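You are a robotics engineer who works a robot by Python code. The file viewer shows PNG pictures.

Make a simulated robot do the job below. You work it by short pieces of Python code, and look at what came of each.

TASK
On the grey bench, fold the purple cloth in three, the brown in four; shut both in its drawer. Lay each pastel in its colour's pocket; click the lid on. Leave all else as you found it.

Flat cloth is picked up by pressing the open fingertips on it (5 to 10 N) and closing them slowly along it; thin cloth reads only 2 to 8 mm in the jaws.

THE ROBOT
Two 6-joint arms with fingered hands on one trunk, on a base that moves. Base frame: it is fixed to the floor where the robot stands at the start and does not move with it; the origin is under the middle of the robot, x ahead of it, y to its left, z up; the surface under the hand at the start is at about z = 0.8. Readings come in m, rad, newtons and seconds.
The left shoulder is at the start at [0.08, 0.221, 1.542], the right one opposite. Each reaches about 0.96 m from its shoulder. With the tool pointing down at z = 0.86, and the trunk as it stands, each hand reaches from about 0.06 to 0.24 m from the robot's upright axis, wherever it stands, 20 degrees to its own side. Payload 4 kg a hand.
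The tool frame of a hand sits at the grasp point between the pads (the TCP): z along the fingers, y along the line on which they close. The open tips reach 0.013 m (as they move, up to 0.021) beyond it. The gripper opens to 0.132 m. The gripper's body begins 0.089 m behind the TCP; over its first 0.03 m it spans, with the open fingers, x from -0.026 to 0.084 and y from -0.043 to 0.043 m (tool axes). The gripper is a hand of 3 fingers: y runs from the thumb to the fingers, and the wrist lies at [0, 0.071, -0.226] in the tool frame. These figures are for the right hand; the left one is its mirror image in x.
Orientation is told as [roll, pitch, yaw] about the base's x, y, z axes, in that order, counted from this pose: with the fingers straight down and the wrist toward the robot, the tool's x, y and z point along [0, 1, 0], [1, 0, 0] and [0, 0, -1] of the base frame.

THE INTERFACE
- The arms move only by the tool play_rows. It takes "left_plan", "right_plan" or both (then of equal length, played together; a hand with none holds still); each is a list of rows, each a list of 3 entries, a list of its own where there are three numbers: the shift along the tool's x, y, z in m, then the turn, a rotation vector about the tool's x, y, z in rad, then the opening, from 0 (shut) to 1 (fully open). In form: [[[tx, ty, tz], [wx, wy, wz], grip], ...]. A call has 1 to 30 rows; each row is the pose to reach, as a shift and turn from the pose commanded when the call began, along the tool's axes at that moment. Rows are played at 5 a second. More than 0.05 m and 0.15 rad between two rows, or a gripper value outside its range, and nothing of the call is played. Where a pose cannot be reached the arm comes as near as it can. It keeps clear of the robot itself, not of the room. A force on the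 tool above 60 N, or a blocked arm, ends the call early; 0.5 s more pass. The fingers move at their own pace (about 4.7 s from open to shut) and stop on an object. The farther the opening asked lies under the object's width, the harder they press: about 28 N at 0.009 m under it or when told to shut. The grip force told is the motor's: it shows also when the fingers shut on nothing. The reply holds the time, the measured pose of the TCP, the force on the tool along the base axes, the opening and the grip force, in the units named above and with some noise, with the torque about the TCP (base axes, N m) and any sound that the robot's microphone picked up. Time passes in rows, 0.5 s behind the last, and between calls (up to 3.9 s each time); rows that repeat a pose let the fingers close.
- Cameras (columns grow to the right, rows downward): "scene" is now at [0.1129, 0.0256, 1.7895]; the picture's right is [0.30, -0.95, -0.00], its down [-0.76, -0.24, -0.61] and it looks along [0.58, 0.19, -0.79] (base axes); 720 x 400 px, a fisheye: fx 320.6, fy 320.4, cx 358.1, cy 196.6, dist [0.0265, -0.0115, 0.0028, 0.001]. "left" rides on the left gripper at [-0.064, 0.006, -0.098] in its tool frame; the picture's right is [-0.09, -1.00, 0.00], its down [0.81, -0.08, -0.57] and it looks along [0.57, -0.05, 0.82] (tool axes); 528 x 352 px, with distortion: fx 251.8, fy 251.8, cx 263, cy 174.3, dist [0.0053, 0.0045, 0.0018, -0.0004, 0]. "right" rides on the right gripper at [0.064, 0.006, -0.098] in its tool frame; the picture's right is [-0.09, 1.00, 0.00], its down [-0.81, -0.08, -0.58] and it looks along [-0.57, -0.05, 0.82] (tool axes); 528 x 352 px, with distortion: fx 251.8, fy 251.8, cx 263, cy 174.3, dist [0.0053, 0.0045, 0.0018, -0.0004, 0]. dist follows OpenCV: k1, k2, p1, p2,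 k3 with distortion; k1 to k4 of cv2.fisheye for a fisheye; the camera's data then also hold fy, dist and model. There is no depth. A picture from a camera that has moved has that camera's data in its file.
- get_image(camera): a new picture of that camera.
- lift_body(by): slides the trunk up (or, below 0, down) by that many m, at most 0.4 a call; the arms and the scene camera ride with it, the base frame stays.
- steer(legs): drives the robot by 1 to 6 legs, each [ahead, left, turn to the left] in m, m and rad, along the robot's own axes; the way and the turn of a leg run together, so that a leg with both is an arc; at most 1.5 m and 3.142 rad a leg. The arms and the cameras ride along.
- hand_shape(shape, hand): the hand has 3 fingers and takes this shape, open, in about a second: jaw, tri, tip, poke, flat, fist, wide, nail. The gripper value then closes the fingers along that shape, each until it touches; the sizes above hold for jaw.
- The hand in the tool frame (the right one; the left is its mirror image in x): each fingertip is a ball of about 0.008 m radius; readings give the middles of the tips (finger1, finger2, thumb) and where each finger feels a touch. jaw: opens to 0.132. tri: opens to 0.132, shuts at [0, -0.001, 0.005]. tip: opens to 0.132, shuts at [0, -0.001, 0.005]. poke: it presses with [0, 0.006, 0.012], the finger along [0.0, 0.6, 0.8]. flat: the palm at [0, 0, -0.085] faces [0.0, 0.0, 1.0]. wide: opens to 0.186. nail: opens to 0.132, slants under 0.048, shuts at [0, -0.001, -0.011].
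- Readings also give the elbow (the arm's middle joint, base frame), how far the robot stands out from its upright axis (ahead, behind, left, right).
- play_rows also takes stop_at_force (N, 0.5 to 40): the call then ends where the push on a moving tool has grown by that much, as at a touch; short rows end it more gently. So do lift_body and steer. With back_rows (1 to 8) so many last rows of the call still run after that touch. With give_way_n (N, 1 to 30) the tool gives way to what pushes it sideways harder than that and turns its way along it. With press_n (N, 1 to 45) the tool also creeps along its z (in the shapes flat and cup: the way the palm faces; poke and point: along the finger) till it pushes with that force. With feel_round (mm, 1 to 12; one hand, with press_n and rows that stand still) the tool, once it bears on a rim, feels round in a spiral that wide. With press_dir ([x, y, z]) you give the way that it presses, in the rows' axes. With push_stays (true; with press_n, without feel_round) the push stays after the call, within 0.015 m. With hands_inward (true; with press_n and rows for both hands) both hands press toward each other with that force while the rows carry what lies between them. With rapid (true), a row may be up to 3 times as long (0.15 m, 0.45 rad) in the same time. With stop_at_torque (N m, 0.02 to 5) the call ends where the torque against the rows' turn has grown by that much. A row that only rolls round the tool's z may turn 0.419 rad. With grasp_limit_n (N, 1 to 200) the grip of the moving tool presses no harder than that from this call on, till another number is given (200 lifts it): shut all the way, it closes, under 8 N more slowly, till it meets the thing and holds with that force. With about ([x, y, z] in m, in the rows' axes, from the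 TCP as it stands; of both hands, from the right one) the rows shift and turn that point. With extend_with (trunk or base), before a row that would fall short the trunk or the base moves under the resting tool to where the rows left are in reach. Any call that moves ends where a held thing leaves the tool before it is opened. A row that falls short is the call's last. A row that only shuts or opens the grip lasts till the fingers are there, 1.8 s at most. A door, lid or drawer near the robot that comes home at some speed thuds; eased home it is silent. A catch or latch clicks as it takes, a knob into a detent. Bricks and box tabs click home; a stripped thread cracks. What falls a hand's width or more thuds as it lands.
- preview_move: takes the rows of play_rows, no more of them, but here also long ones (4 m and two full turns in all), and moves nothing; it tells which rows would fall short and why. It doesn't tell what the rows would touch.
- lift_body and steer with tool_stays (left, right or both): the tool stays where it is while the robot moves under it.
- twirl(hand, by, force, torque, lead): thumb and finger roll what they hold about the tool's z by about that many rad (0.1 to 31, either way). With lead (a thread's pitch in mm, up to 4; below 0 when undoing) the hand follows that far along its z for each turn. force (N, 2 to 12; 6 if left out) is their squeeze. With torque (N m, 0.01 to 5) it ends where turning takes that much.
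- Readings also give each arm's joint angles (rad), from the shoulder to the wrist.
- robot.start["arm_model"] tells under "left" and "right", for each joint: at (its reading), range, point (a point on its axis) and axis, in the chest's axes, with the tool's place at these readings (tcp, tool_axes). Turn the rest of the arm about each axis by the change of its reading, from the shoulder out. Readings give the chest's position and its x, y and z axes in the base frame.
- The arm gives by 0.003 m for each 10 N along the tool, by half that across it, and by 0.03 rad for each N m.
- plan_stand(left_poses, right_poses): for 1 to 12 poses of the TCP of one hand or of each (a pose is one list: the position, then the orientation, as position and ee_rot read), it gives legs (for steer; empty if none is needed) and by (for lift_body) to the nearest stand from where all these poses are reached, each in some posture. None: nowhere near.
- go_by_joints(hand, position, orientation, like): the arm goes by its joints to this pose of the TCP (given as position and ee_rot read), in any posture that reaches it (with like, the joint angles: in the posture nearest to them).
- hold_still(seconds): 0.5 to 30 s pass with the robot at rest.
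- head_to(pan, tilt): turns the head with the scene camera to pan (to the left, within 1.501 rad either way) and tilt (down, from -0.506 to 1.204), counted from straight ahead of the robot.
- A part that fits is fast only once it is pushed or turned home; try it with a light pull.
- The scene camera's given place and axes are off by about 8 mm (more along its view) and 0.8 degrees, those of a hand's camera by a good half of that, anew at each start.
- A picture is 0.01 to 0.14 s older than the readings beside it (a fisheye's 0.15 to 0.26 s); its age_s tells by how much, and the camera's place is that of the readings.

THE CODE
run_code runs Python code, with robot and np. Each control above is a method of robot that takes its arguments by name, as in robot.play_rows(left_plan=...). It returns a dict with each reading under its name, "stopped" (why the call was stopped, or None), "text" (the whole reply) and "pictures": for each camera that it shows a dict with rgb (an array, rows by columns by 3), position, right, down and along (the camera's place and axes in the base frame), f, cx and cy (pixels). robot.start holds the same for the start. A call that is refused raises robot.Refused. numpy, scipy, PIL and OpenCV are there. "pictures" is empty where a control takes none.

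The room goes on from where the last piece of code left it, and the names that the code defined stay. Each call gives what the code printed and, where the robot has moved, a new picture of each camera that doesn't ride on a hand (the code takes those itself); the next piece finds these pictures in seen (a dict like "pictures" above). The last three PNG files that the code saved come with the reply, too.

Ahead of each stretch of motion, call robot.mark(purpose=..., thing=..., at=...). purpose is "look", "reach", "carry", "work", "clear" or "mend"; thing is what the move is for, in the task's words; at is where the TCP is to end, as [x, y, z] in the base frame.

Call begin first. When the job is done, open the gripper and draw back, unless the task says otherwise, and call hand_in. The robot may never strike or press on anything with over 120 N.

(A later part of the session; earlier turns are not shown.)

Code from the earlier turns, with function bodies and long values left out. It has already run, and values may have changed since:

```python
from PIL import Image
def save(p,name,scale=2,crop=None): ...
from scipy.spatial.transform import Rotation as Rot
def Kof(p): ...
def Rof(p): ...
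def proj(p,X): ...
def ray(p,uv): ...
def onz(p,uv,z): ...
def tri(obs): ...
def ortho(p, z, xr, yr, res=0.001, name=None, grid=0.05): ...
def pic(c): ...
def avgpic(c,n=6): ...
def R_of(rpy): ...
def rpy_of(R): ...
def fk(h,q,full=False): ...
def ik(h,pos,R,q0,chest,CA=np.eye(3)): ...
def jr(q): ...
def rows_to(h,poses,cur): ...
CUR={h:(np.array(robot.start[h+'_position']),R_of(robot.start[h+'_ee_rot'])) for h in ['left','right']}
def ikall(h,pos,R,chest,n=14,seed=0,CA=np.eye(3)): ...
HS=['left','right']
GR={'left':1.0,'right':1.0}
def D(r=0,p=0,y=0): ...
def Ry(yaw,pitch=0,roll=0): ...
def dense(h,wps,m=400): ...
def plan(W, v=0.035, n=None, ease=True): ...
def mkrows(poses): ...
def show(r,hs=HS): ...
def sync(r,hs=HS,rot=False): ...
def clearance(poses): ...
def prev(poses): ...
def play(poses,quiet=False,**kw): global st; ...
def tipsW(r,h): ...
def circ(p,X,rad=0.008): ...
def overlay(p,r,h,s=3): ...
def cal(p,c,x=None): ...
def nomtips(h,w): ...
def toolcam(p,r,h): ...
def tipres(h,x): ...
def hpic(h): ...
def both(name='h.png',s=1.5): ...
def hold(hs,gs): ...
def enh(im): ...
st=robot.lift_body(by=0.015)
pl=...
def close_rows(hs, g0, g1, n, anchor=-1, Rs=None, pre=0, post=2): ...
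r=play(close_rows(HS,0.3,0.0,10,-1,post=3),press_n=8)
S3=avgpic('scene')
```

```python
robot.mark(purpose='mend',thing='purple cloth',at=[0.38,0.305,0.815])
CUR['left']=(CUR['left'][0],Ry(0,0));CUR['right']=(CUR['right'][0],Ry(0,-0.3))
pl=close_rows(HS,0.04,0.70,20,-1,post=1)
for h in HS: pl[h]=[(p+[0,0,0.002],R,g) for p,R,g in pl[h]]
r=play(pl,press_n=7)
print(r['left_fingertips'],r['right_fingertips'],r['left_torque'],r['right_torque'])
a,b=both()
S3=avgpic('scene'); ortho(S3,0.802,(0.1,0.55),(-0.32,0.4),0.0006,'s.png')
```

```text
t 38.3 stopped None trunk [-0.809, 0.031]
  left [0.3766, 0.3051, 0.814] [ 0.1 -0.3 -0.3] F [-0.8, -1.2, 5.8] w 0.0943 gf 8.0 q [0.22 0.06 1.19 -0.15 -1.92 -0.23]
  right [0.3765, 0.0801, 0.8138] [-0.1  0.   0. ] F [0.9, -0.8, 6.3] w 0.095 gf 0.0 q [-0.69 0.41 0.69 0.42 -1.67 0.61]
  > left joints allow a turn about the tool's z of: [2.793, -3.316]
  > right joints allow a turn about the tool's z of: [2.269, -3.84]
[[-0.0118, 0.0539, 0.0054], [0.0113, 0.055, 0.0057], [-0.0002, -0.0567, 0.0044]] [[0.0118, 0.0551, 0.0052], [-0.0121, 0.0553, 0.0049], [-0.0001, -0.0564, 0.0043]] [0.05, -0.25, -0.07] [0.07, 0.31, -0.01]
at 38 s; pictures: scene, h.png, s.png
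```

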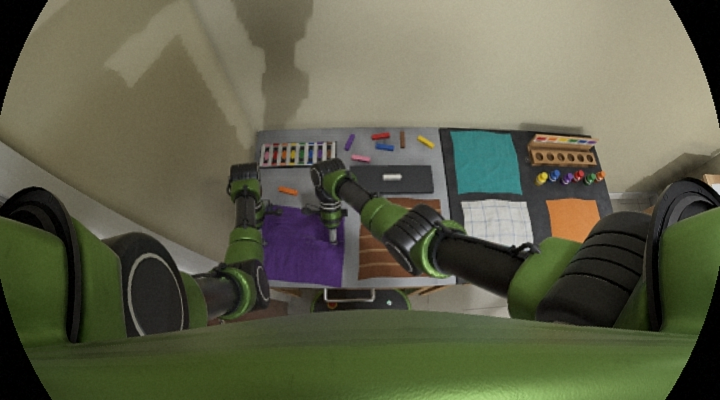

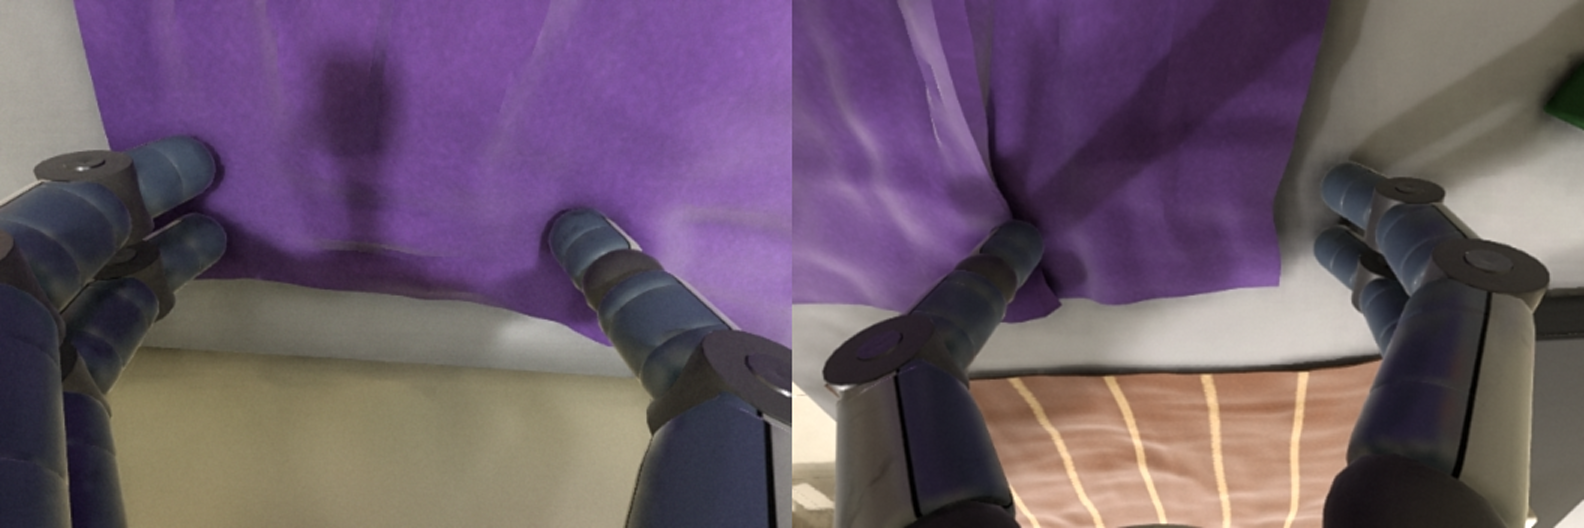

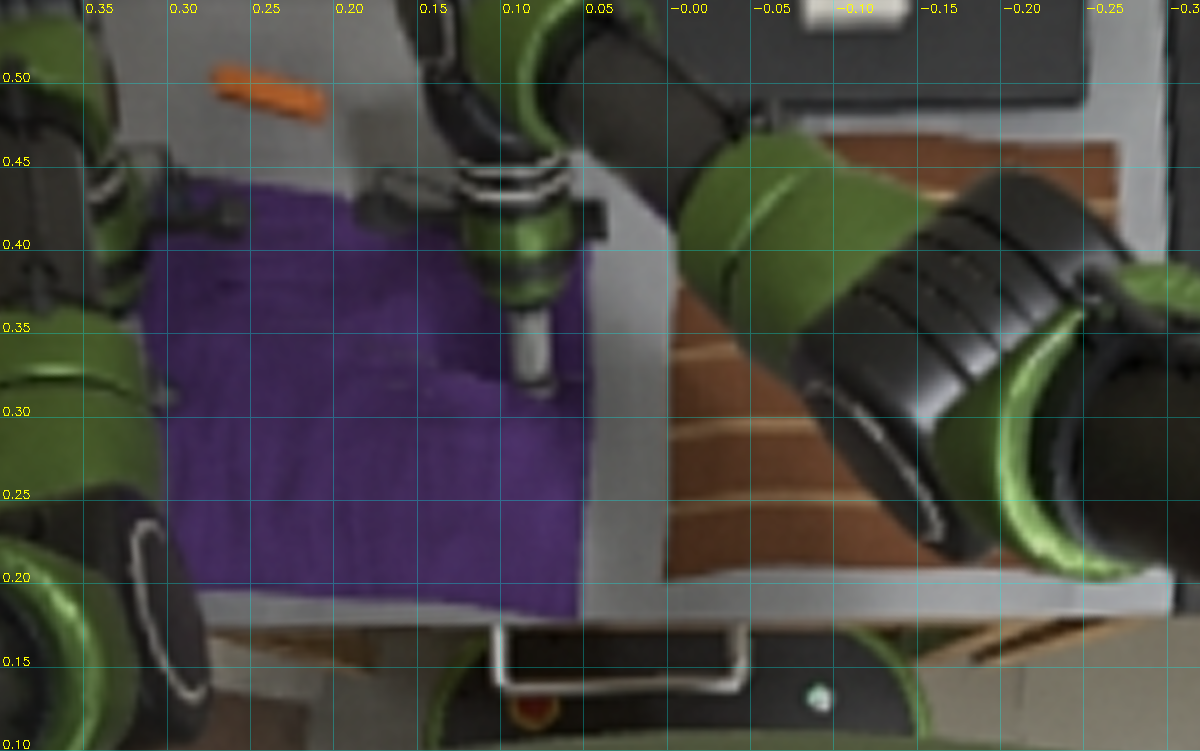

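```python
def oo(xr,yl,yr,z=0.802,res=0.0004,name='o.png',g=0.02):
    a,b=hpic('left'),hpic('right')
    ortho(a,z,xr,yl,res,'/tmp/a.png',g);ortho(b,z,xr,yr,res,'/tmp/b.png',g)
    Image.fromarray(np.hstack([np.array(Image.open('/tmp/a.png')),np.array(Image.open('/tmp/b.png'))])).save(name); return a,b
print(onz(b,[[(1279-792)/1.5,287/1.5],[(1275-792)/1.5,215/1.5],[(1328-792)/1.5,0]],0.802))
robot.mark(purpose='mend',thing='purple cloth',at=[0.43,0.078,0.815])
pl=plan({'right':[([0.377,0.08,0.835],Ry(0),0.68),([0.381,0.079,0.838],Ry(0),0.3),([0.382,0.078,0.82],Ry(0),0.15)]},n=16,ease=False)
gs=np.r_[0.7,0.7,0.7,np.linspace(0.66,0.15,12),0.15]
pl={'right':[(p,R,g) for (p,R,_),g in zip(pl['right'],gs)]}
r=play(pl)
oo((0.26,0.48),(0.18,0.38),(0.0,0.2))
```

```text
[[0.414 0.047 0.802]
 [0.411 0.08  0.802]
 [0.421 0.142 0.802]]
t 42.8 stopped None trunk [-0.809, 0.031]
  right [0.3825, 0.0774, 0.8171] [-0.2 -0.6  0. ] F [0.6, -0.4, 0.0] w 0.0194 gf 0.1 q [-0.68 0.41 0.72 0.41 -1.68 0.61]
  > right joints allow a turn about the tool's z of: [2.269, -3.84]
at 43 s; pictures: scene, a.png, b.png, o.png
```

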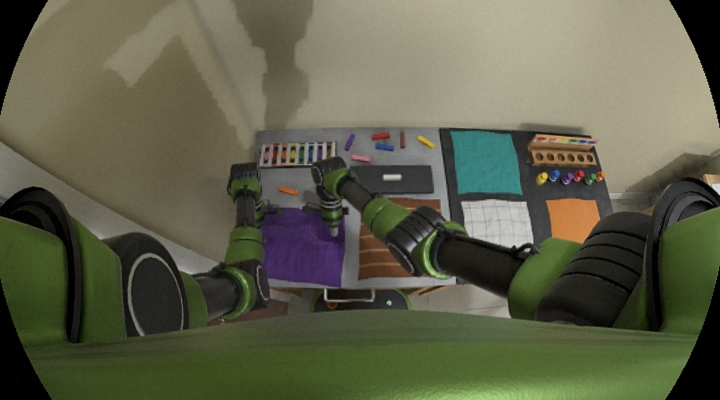

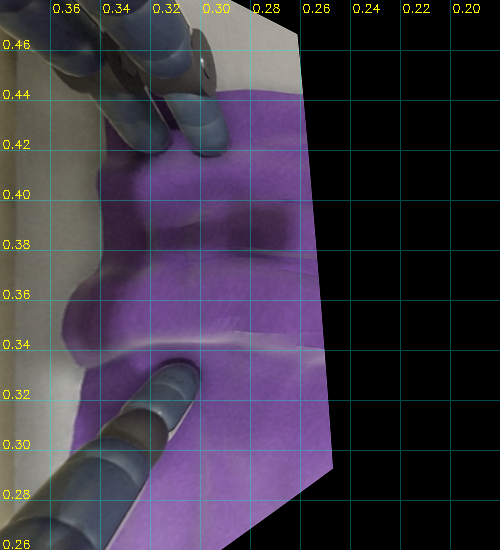

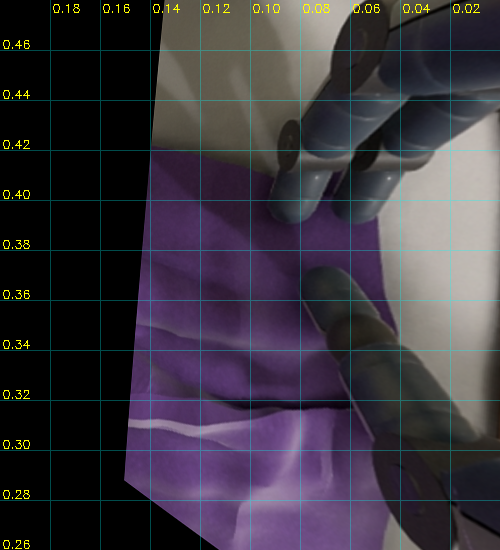

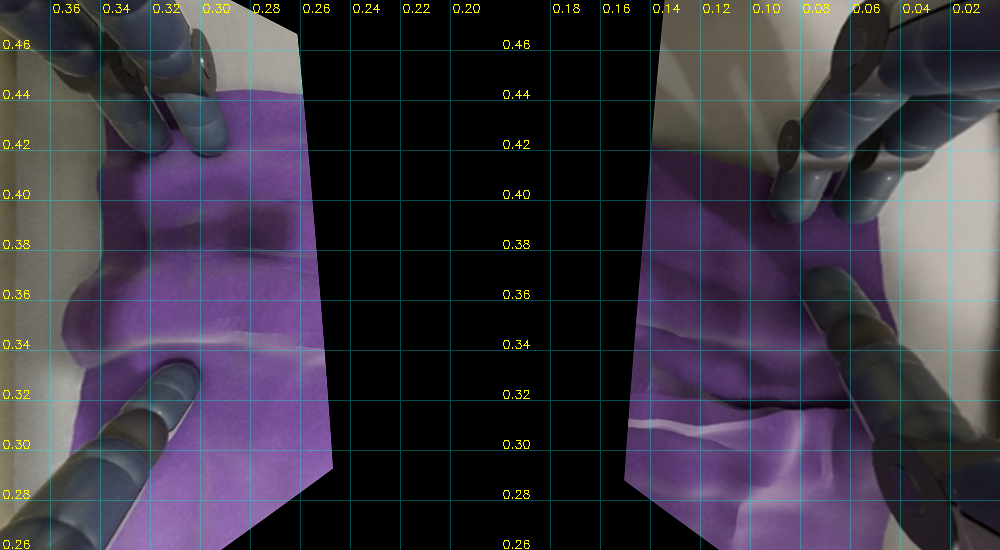

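```python
p0=CUR['right'][0]
pl=plan({'right':[(p0+[0.046,-0.004,-0.001],Ry(0,-6),0.15)]},n=10)
pl['right']=[(p0,CUR['right'][1],0.15)]*3+pl['right']
prev(pl)
r=play(pl,press_n=5)
oo((0.26,0.48),(0.18,0.38),(0.0,0.2))
S3=avgpic('scene'); ortho(S3,0.802,(0.1,0.55),(-0.32,0.4),0.0006,'s.png')
```

```text
clear right maxy 0.168 maxx 0.530 ikerr 0.0000 |j5| 1.68 |j6| 0.60 [-0.64 0.48 0.61 0.34 -1.59 0.56]
13 rows: every row is in reach
t 45.8 stopped None trunk [-0.809, 0.031]
  right [0.4273, 0.0737, 0.8168] [ 0.  -6.   0.1] F [-0.7, -0.4, 2.2] w 0.0187 gf 0.0 q [-0.64 0.47 0.63 0.34 -1.59 0.56]
  > right_touch: [-, -, [0.0004, -0.0197, 0.0151]]
  > right joints allow a turn about the tool's z of: [2.269, -3.665]
at 46 s; pictures: scene, b.png, o.png, s.png
```

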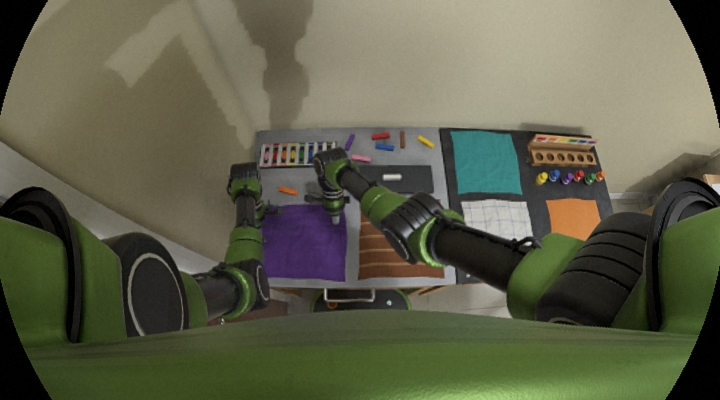

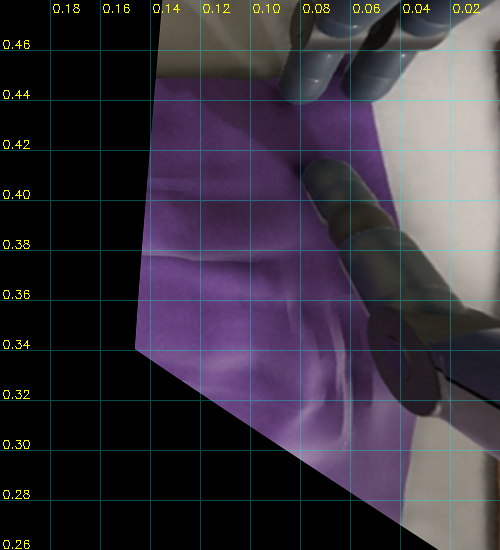

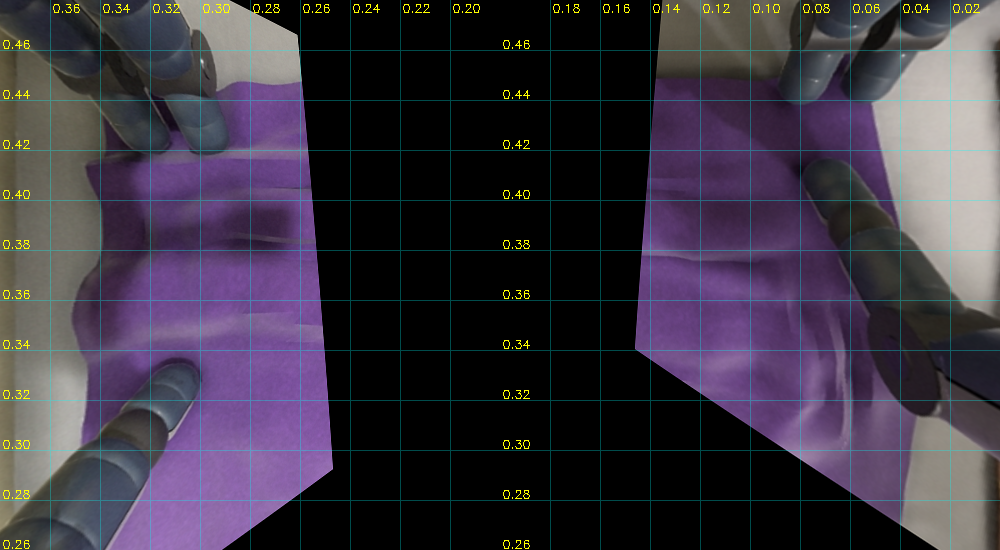

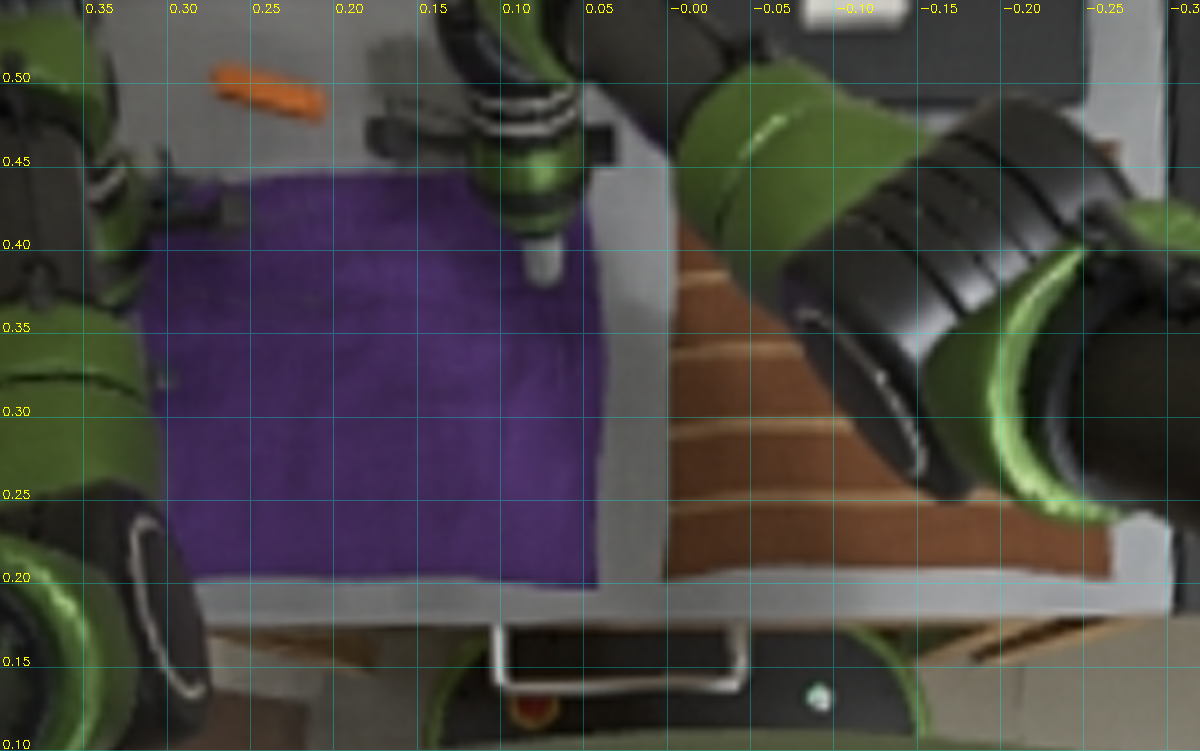

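```python
sync(st)
robot.mark(purpose='reach',thing='purple cloth',at=[0.372,0.305,0.815])
pl=plan({'left':[([0.376,0.305,0.831],Ry(0,-2),0.7),([0.373,0.306,0.831],Ry(0,-2),0.45),([0.372,0.306,0.82],Ry(0,0),0.40)],
         'right':[([0.425,0.074,0.835],Ry(0,-6),0.17),([0.378,0.077,0.835],Ry(0,-2),0.38),([0.372,0.077,0.82],Ry(0,-0.3),0.40)]},n=14)
gl=np.r_[0.7,0.7,0.7,0.7,np.linspace(0.66,0.40,7),0.4,0.4,0.4]
pl['left']=[(p,R,g) for (p,R,_),g in zip(pl['left'],gl)]
r=play(pl)
robot.mark(purpose='work',thing='purple cloth',at=[0.346,0.306,0.815])
r=play(close_rows(HS,0.40,0.15,9,-1,pre=6,post=0),press_n=8)
print(r['left_fingertips'],r['right_fingertips'],r['left_torque'],r['right_torque'])
a,b=both()
```

```text
t 47.0 stopped stopped in row 4 (left hand): the held thing left the tool; the commanded pose is now the measured one trunk [-0.809, 0.031]
  left [0.3752, 0.3051, 0.827] [ 0.1 -1.5 -0.2] F [0.2, -0.9, -0.3] w 0.0918 gf 0.0 q [0.23 0.02 1.28 -0.15 -1.96 -0.24]
  right [0.4263, 0.0735, 0.8323] [-0.1 -6.1  0.1] F [0.2, -0.6, -0.6] w 0.0216 gf 0.1 q [-0.65 0.41 0.78 0.34 -1.67 0.59]
  > left joints allow a turn about the tool's z of: [2.793, -3.316]
  > right joints allow a turn about the tool's z of: [2.269, -3.84]
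  > stopped in row 4 (left hand): the held thing left the tool; the commanded pose is now the measured one
t 51.4 stopped None trunk [-0.809, 0.031]
  left [0.3604, 0.3049, 0.8126] [ 0.2 -1.7 -0.2] F [1.5, -0.4, 6.6] w 0.0166 gf 3.6 q [0.24 0.00 1.26 -0.16 -1.91 -0.24]
  right [0.4115, 0.0732, 0.8145] [-0.1 -6.1  0.1] F [0.7, -0.4, 2.9] w 0.0198 gf 0.1 q [-0.66 0.41 0.72 0.35 -1.61 0.59]
  > left joints allow a turn about the tool's z of: [2.618, -3.316]
  > right joints allow a turn about the tool's z of: [2.269, -3.84]
[[-0.012, 0.0117, 0.0034], [0.0124, 0.013, 0.0032], [-0.0001, -0.0108, 0.001]] [[0.0116, 0.0162, 0.0042], [-0.0123, 0.0152, 0.0041], [0.0003, -0.0153, 0.0019]] [0.1, 0.12, -0.02] [0.13, 0.14, -0.02]
at 52 s; pictures: scene, h.png
```

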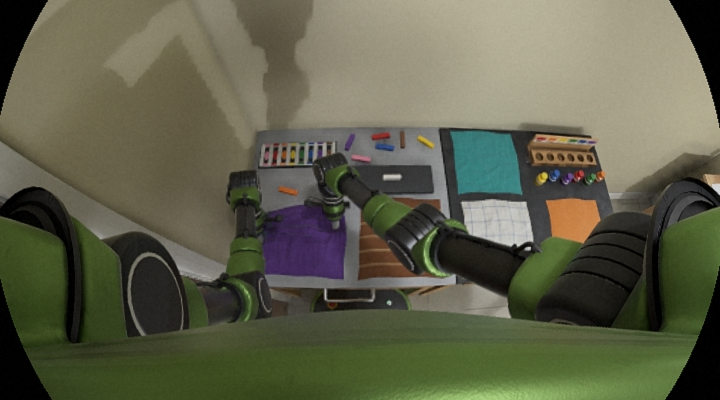

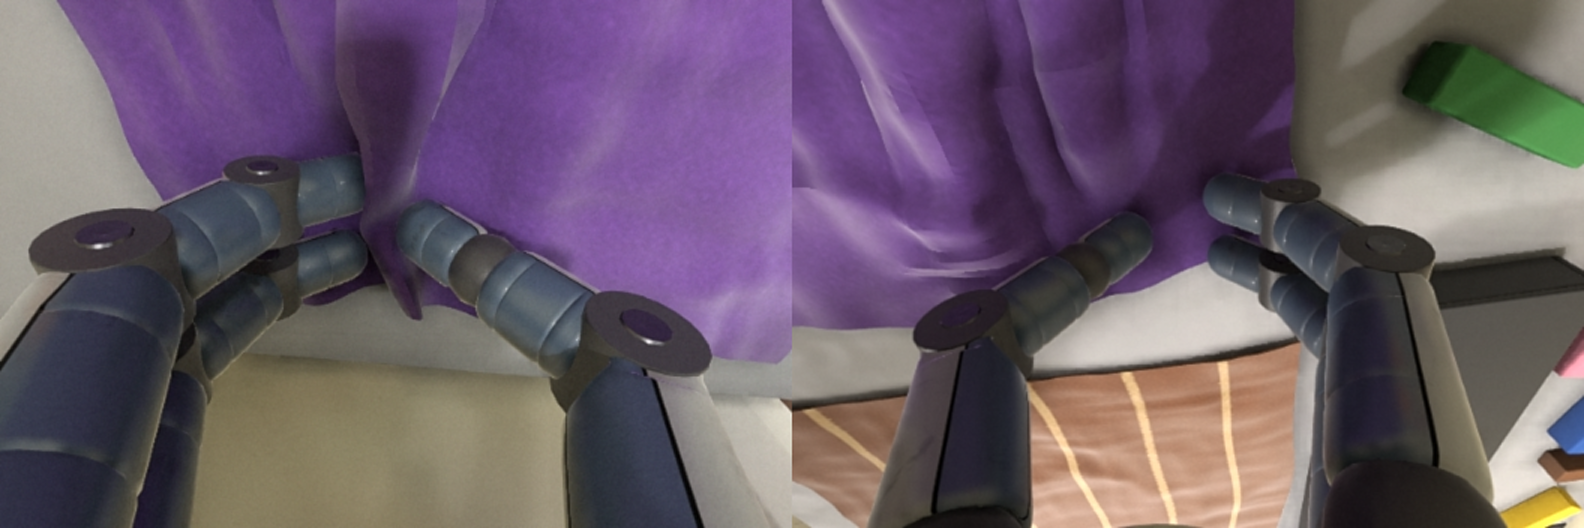

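```python
class Stop(Exception): pass
import re
def go(poses,resume=True,allow=False,quiet=False,**kw):
    # plays poses; resumes after a spurious 'left the tool' stop, raises on other stops
    for k in range(8):
        n=len(list(poses.values())[0]); part={h:ps[:30] for h,ps in poses.items()}
        r=play(part,quiet=True,**kw)
        if r['stopped']:
            m=re.search(r'row (\d+)',r['stopped']); i=int(m.group(1)) if m else 1
            for h in poses: GR[h]=part[h][i-1][2]
            sync(r,list(poses),rot=True)
            if resume and 'left the tool' in r['stopped']:
                print('  (resumed after row',i,')')
                j=min(i,n-1)
                new={}
                for h,ps in poses.items():
                    dz=np.zeros(3)
                    if 'press_n' in kw: dz[2]=r[h+'_position'][2]-ps[max(i-2,0)][0][2]-0.001
                    new[h]=[(p+dz,R,g) for p,R,g in ps[j:]]
                    if np.linalg.norm(new[h][0][0]-CUR[h][0])>0.048 or Rot.from_matrix(new[h][0][1]@CUR[h][1].T).magnitude()>0.14: j=-1
                if j<0: new={h:ps[max(i-1,0):] for h,ps in poses.items()}
                poses=new; continue
            if not quiet: show(r,list(poses))
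            if allow: return r
            raise Stop(r['stopped'])
        if n<=30: break
        poses={h:ps[30:] for h,ps in poses.items()}
    if not quiet: show(r,list(poses))
    return r
oo((0.26,0.48),(0.18,0.38),(0.0,0.2))
S3=avgpic('scene'); ortho(S3,0.802,(0.1,0.55),(-0.32,0.4),0.0006,'s.png')
```

```text
at 52 s; pictures: b.png, o.png, s.png
```

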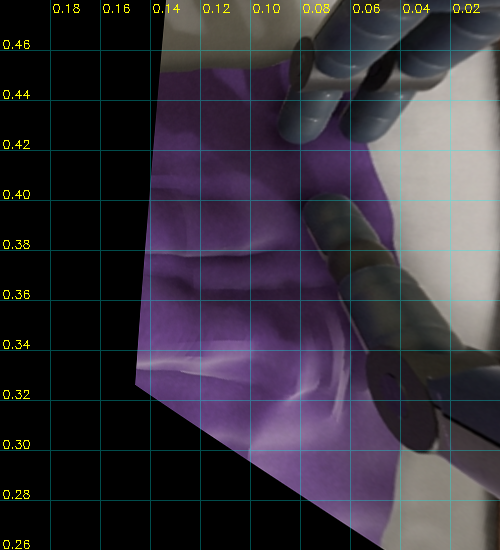

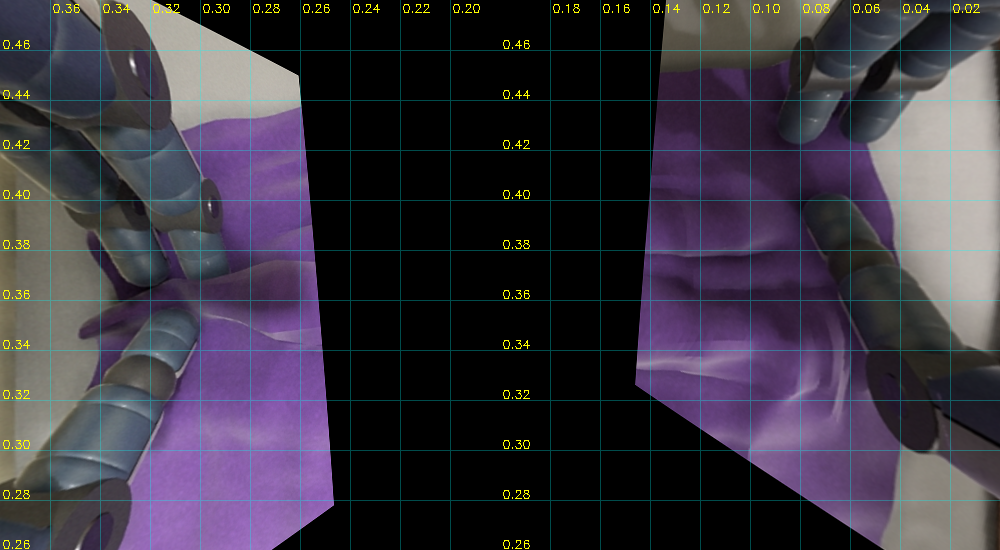

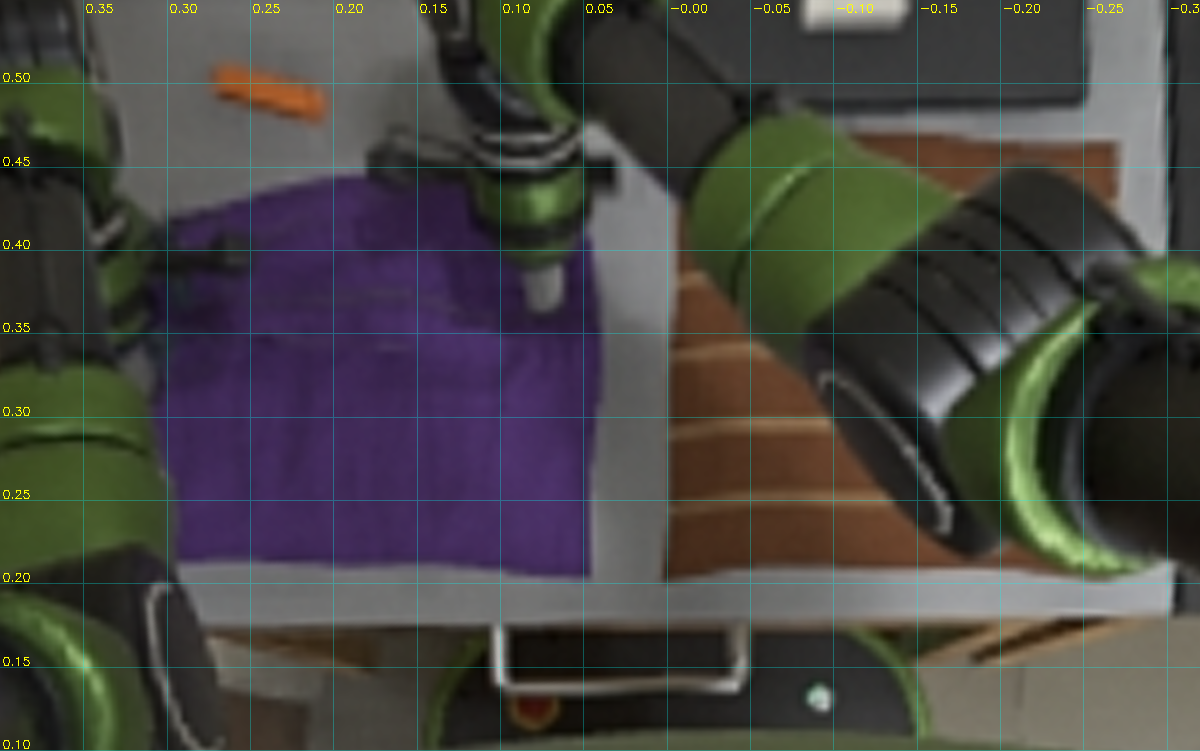

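```python
sync(st,rot=True)
robot.mark(purpose='mend',thing='purple cloth',at=[0.375,0.078,0.815])
pl=plan({'right':[([0.41,0.074,0.832],Ry(0,-6),0.17),([0.38,0.078,0.833],Ry(0,-2),0.38),([0.375,0.078,0.82],Ry(0,-0.3),0.40)]},n=11)
r=go(pl)
robot.mark(purpose='work',thing='purple cloth',at=[0.35,0.078,0.815])
r=go(close_rows(['right'],0.40,0.15,9,-0.7,pre=5,post=0),press_n=8)
print(r['left_fingertips'],r['right_fingertips'],r['left_torque'],r['right_torque'])
a,b=both()
```

```text
t 55.1 stopped None trunk [-0.809, 0.031]
  right [0.375, 0.0783, 0.819] [ 0.2 -0.5  0.1] F [0.5, -0.7, -0.3] w 0.0515 gf 0.1 q [-0.69 0.38 0.77 0.42 -1.70 0.62]
  > right joints allow a turn about the tool's z of: [2.269, -3.84]
t 58.5 stopped None trunk [-0.809, 0.031]
  right [0.3639, 0.0787, 0.8115] [ 0.1 -0.4  0.1] F [0.6, -0.8, 4.9] w 0.0126 gf 3.2 q [-0.70 0.36 0.76 0.43 -1.68 0.62]
  > right joints allow a turn about the tool's z of: [2.269, -3.84]
[[-0.012, 0.0137, 0.0034], [0.0115, 0.0135, 0.0043], [0.0001, -0.013, 0.0017]] [[0.0116, 0.0081, 0.002], [-0.0123, 0.0079, 0.0019], [0.0004, -0.0068, 0.0007]] [0.04, 0.13, -0.01] [0.02, 0.13, -0.02]
at 59 s; pictures: scene, h.png
```

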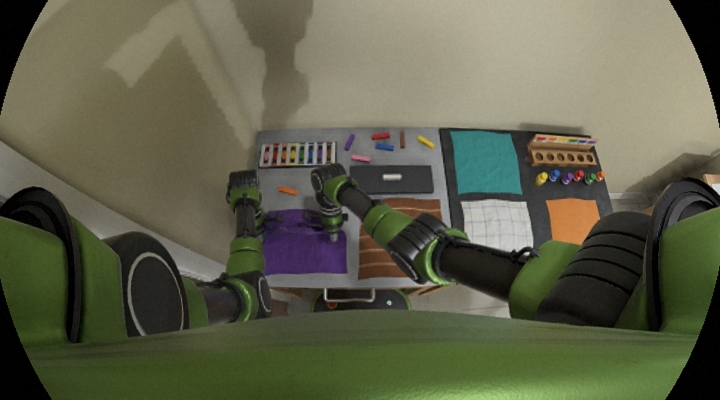

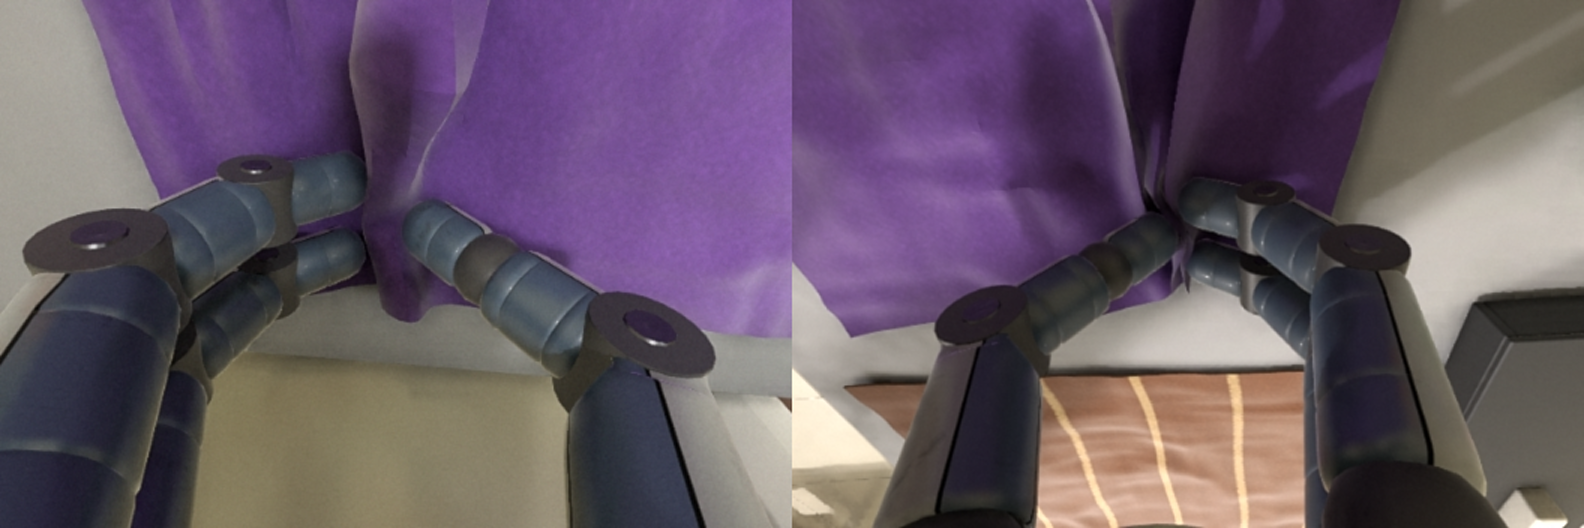

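```python
sync(st,rot=True)
robot.mark(purpose='work',thing='purple cloth',at=[0.32,0.305,0.865])
r=go(hold(HS,[0.05,0,0,0]),press_n=5)
pl=plan({'left':[([0.352,0.305,0.84],Ry(0,-6),0),([0.32,0.305,0.862],Ry(0,-16),0)],'right':[([0.353,0.078,0.84],Ry(0,-6),0),([0.32,0.078,0.862],Ry(0,-16),0)]},n=8)
prev(pl)
r=go(pl,resume=False,allow=True)
a,b=both()
S3=avgpic('scene'); ortho(S3,0.802,(0.1,0.55),(-0.32,0.4),0.0006,'s.png')
```

```text
t 60.8 stopped None trunk [-0.809, 0.031]
  left [0.3591, 0.3051, 0.8116] [ 0.1 -1.6 -0.2] F [-0.3, -1.8, 6.4] w 0.0101 gf 28.1 q [0.24 0.00 1.25 -0.16 -1.91 -0.24]
  right [0.3646, 0.0793, 0.8116] [ 0.1 -0.4  0.1] F [0.6, -0.5, 4.3] w 0.0079 gf 28.0 q [-0.70 0.37 0.76 0.43 -1.68 0.62]
  > left_mean force: [0.08, -1.02, 3.86]
  > right_mean force: [0.69, -0.52, 3.99]
  > left joints allow a turn about the tool's z of: [2.618, -3.316]
  > right joints allow a turn about the tool's z of: [2.269, -3.84]
 clear left maxy 0.360 maxx 0.476 ikerr 0.0000 |j5| 1.94 |j6| 0.33 [0.33 -0.29 1.71 -0.14 -1.82 -0.33]
 clear right maxy 0.169 maxx 0.484 ikerr 0.0000 |j5| 1.75 |j6| 0.88 [-0.88 0.05 1.38 0.32 -1.70 0.88]
8 rows: every row is in reach
t 62.9 stopped None trunk [-0.809, 0.031]
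  left [0.3198, 0.3047, 0.8593] [ -0.2 -16.    0. ] F [0.3, -1.1, -0.4] w 0.0094 gf 27.7 q [0.33 -0.30 1.71 -0.13 -1.81 -0.34]
  right [0.3199, 0.0769, 0.8599] [ -0.2 -15.6   0.2] F [0.6, -1.1, -0.2] w 0.0079 gf 27.9 q [-0.88 0.04 1.39 0.32 -1.70 0.88]
  > left joints allow a turn about the tool's z of: [2.269, -2.269]
  > right joints allow a turn about the tool's z of: [1.92, -4.189]
at 63 s; pictures: scene, h.png, s.png
```

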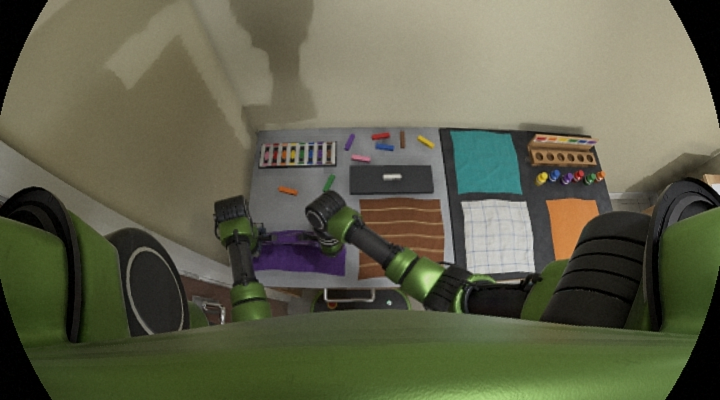

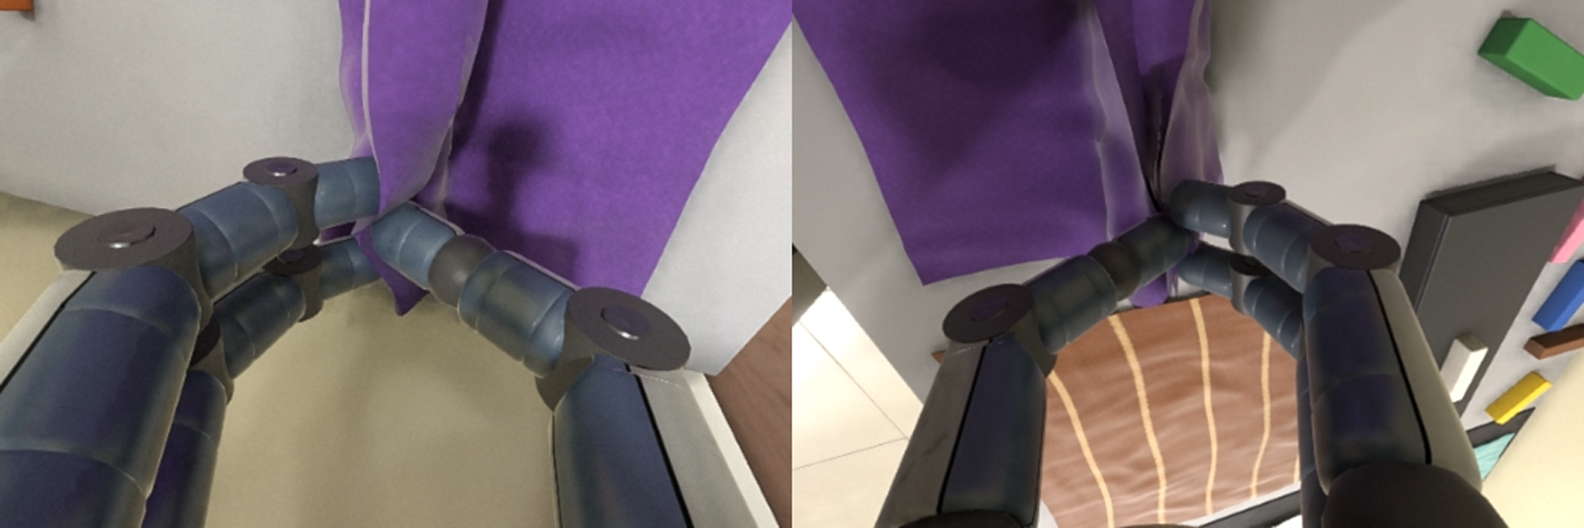

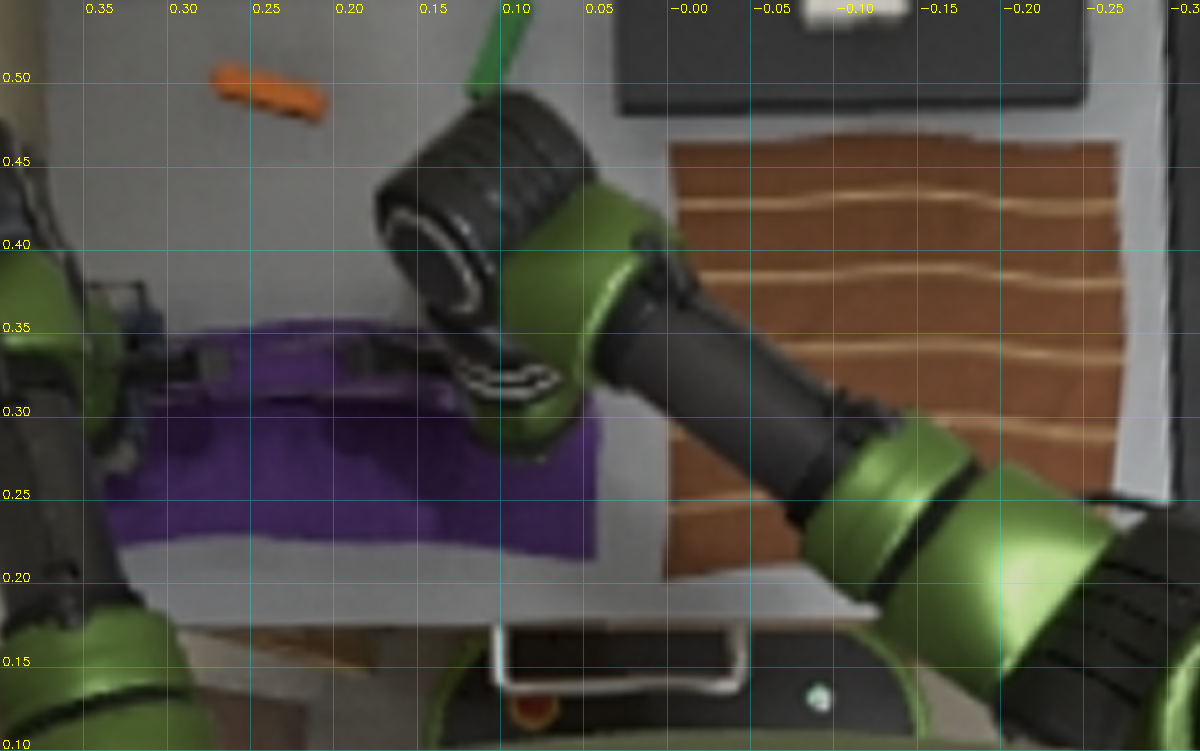

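```python
robot.mark(purpose='work',thing='purple cloth',at=[0.243,0.305,0.826])
st=robot.steer(legs=[[-0.08,0,0]],tool_stays='both'); show(st); print(st['robot x, y, heading']); sync(st,rot=True)
pl=plan({'left':[([0.275,0.306,0.85],Ry(0,-25),0),([0.247,0.307,0.826],Ry(0,-32),0)],'right':[([0.272,0.076,0.85],Ry(0,-25),0),([0.24,0.075,0.826],Ry(0,-32),0)]},n=8)
if prev(pl): r=go(pl,resume=False,allow=True)
a,b=both()
S3=avgpic('scene'); ortho(S3,0.802,(0.1,0.55),(-0.32,0.4),0.0006,'s.png')
```

```text
t 65.8 stopped None trunk [-0.809, 0.031]
  left [0.3202, 0.3044, 0.8596] [ -0.2 -16.    0. ] F [0.3, -0.9, -1.1] w 0.0094 gf 27.7 q [0.25 -0.10 1.54 -0.10 -1.84 -0.26]
  right [0.3196, 0.0768, 0.8596] [ -0.2 -16.    0.1] F [0.9, -1.0, 0.0] w 0.0079 gf 27.7 q [-0.74 0.20 1.19 0.28 -1.70 0.73]
[-0.0778, -0.001, -0.0]
 clear left maxy 0.362 maxx 0.374 ikerr 0.0000 |j5| 1.83 |j6| 0.41 [0.43 -0.39 1.65 -0.06 -1.39 -0.41]
 clear right maxy 0.167 maxx 0.373 ikerr 0.0000 |j5| 1.69 |j6| 0.99 [-1.02 -0.03 1.34 0.12 -1.38 0.99]
8 rows: every row is in reach
t 67.8 stopped None trunk [-0.809, 0.031]
  left [0.2467, 0.3067, 0.8257] [ -0.2 -31.9  -0.1] F [0.7, -2.0, -1.1] w 0.0094 gf 28.0 q [0.43 -0.39 1.66 -0.06 -1.39 -0.42]
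  right [0.2404, 0.0753, 0.8258] [ -0.1 -32.1  -0.1] F [0.8, -0.5, 0.9] w 0.0079 gf 27.4 q [-1.03 -0.03 1.34 0.12 -1.38 1.00]
  > left joints allow a turn about the tool's z of: [2.094, -2.793]
  > right joints allow a turn about the tool's z of: [1.396, -4.363]
at 68 s; pictures: scene, h.png, s.png
```

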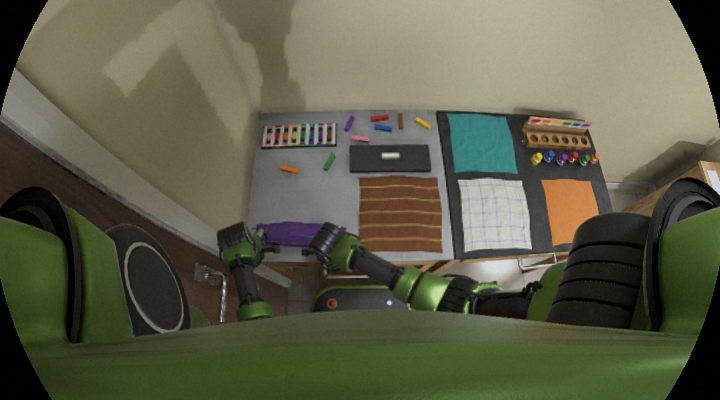

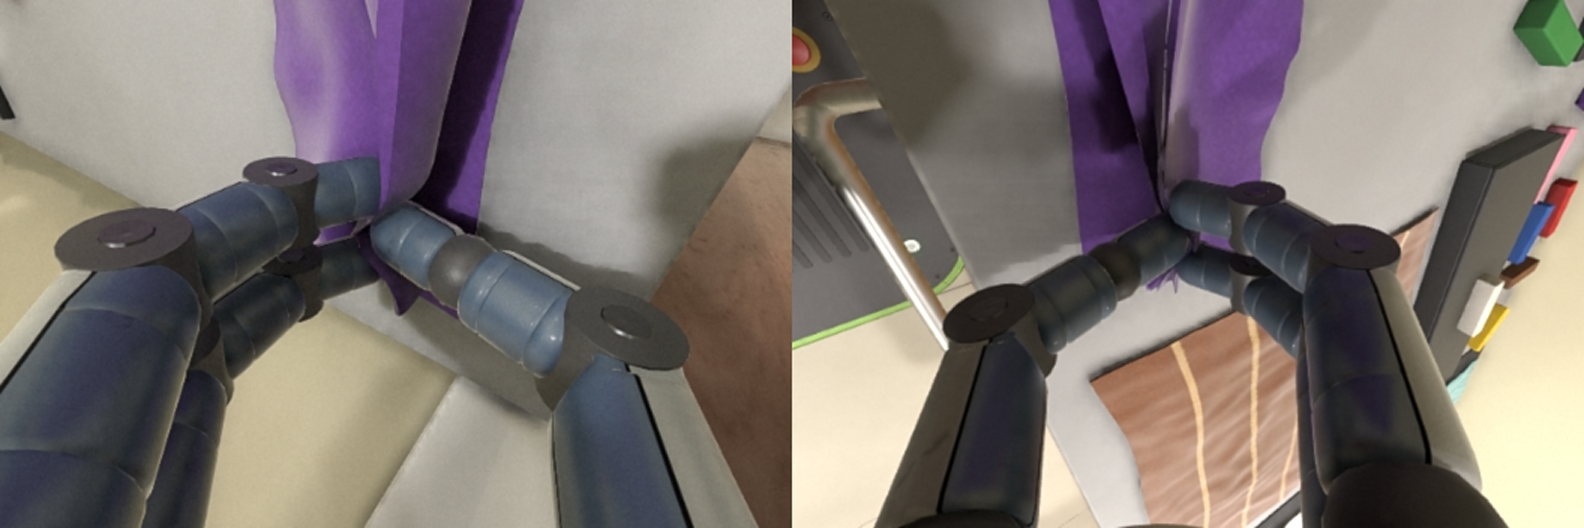

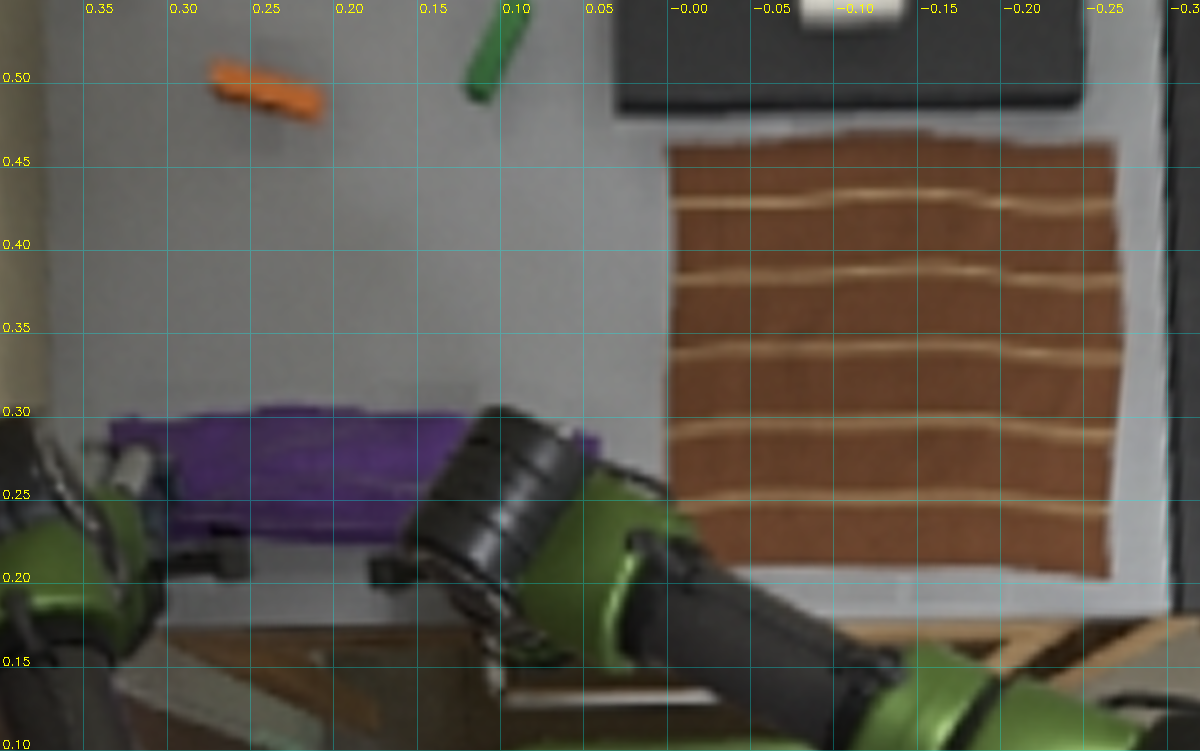

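```python
robot.mark(purpose='clear',thing='purple cloth',at=[0.215,0.305,0.875])
pl={}
for h in HS:
    p0,R=CUR[h]
    seq=[([0,0,0],0.1),([-0.001,0,0.001],0.14),([-0.002,0,0.003],0.18),([-0.004,0,0.004],0.22),([-0.007,0,0.005],0.25),([-0.013,0,0.007],0.27),([-0.02,0,0.011],0.28),([-0.027,0,0.018],0.3),([-0.032,0,0.028],0.3),([-0.034,0,0.042],0.3),([-0.034,0,0.055],0.3)]
    pl[h]=[(p0+d,R,g) for d,g in seq]
if prev(pl): r=go(pl)
a,b=both()
S3=avgpic('scene'); ortho(S3,0.802,(0.1,0.55),(-0.32,0.4),0.0006,'s.png')
```

```text
clear left maxy 0.362 maxx 0.242 ikerr 0.0000 |j5| 1.51 |j6| 0.50 [0.51 -0.51 1.89 -0.07 -1.51 -0.50]
 clear right maxy 0.165 maxx 0.235 ikerr 0.0000 |j5| 1.54 |j6| 1.10 [-1.11 -0.12 1.59 0.13 -1.54 1.10]
11 rows: left hand would fall short: row 8, 9, 10, 11 (row 8: the arm would meet the robot's body; short by 0.012 m and 0.0 rad; no clear posture reaches the last pose from here; it does with the base 0.071 m ahead and 0.071 to the left; it does with the tool turned by [0.0, 0.262, 0.0] rad about the base axes; with extend_with the robot looks for a place from which the rows are in reach)
at 68 s; pictures: scene, h.png, s.png
```

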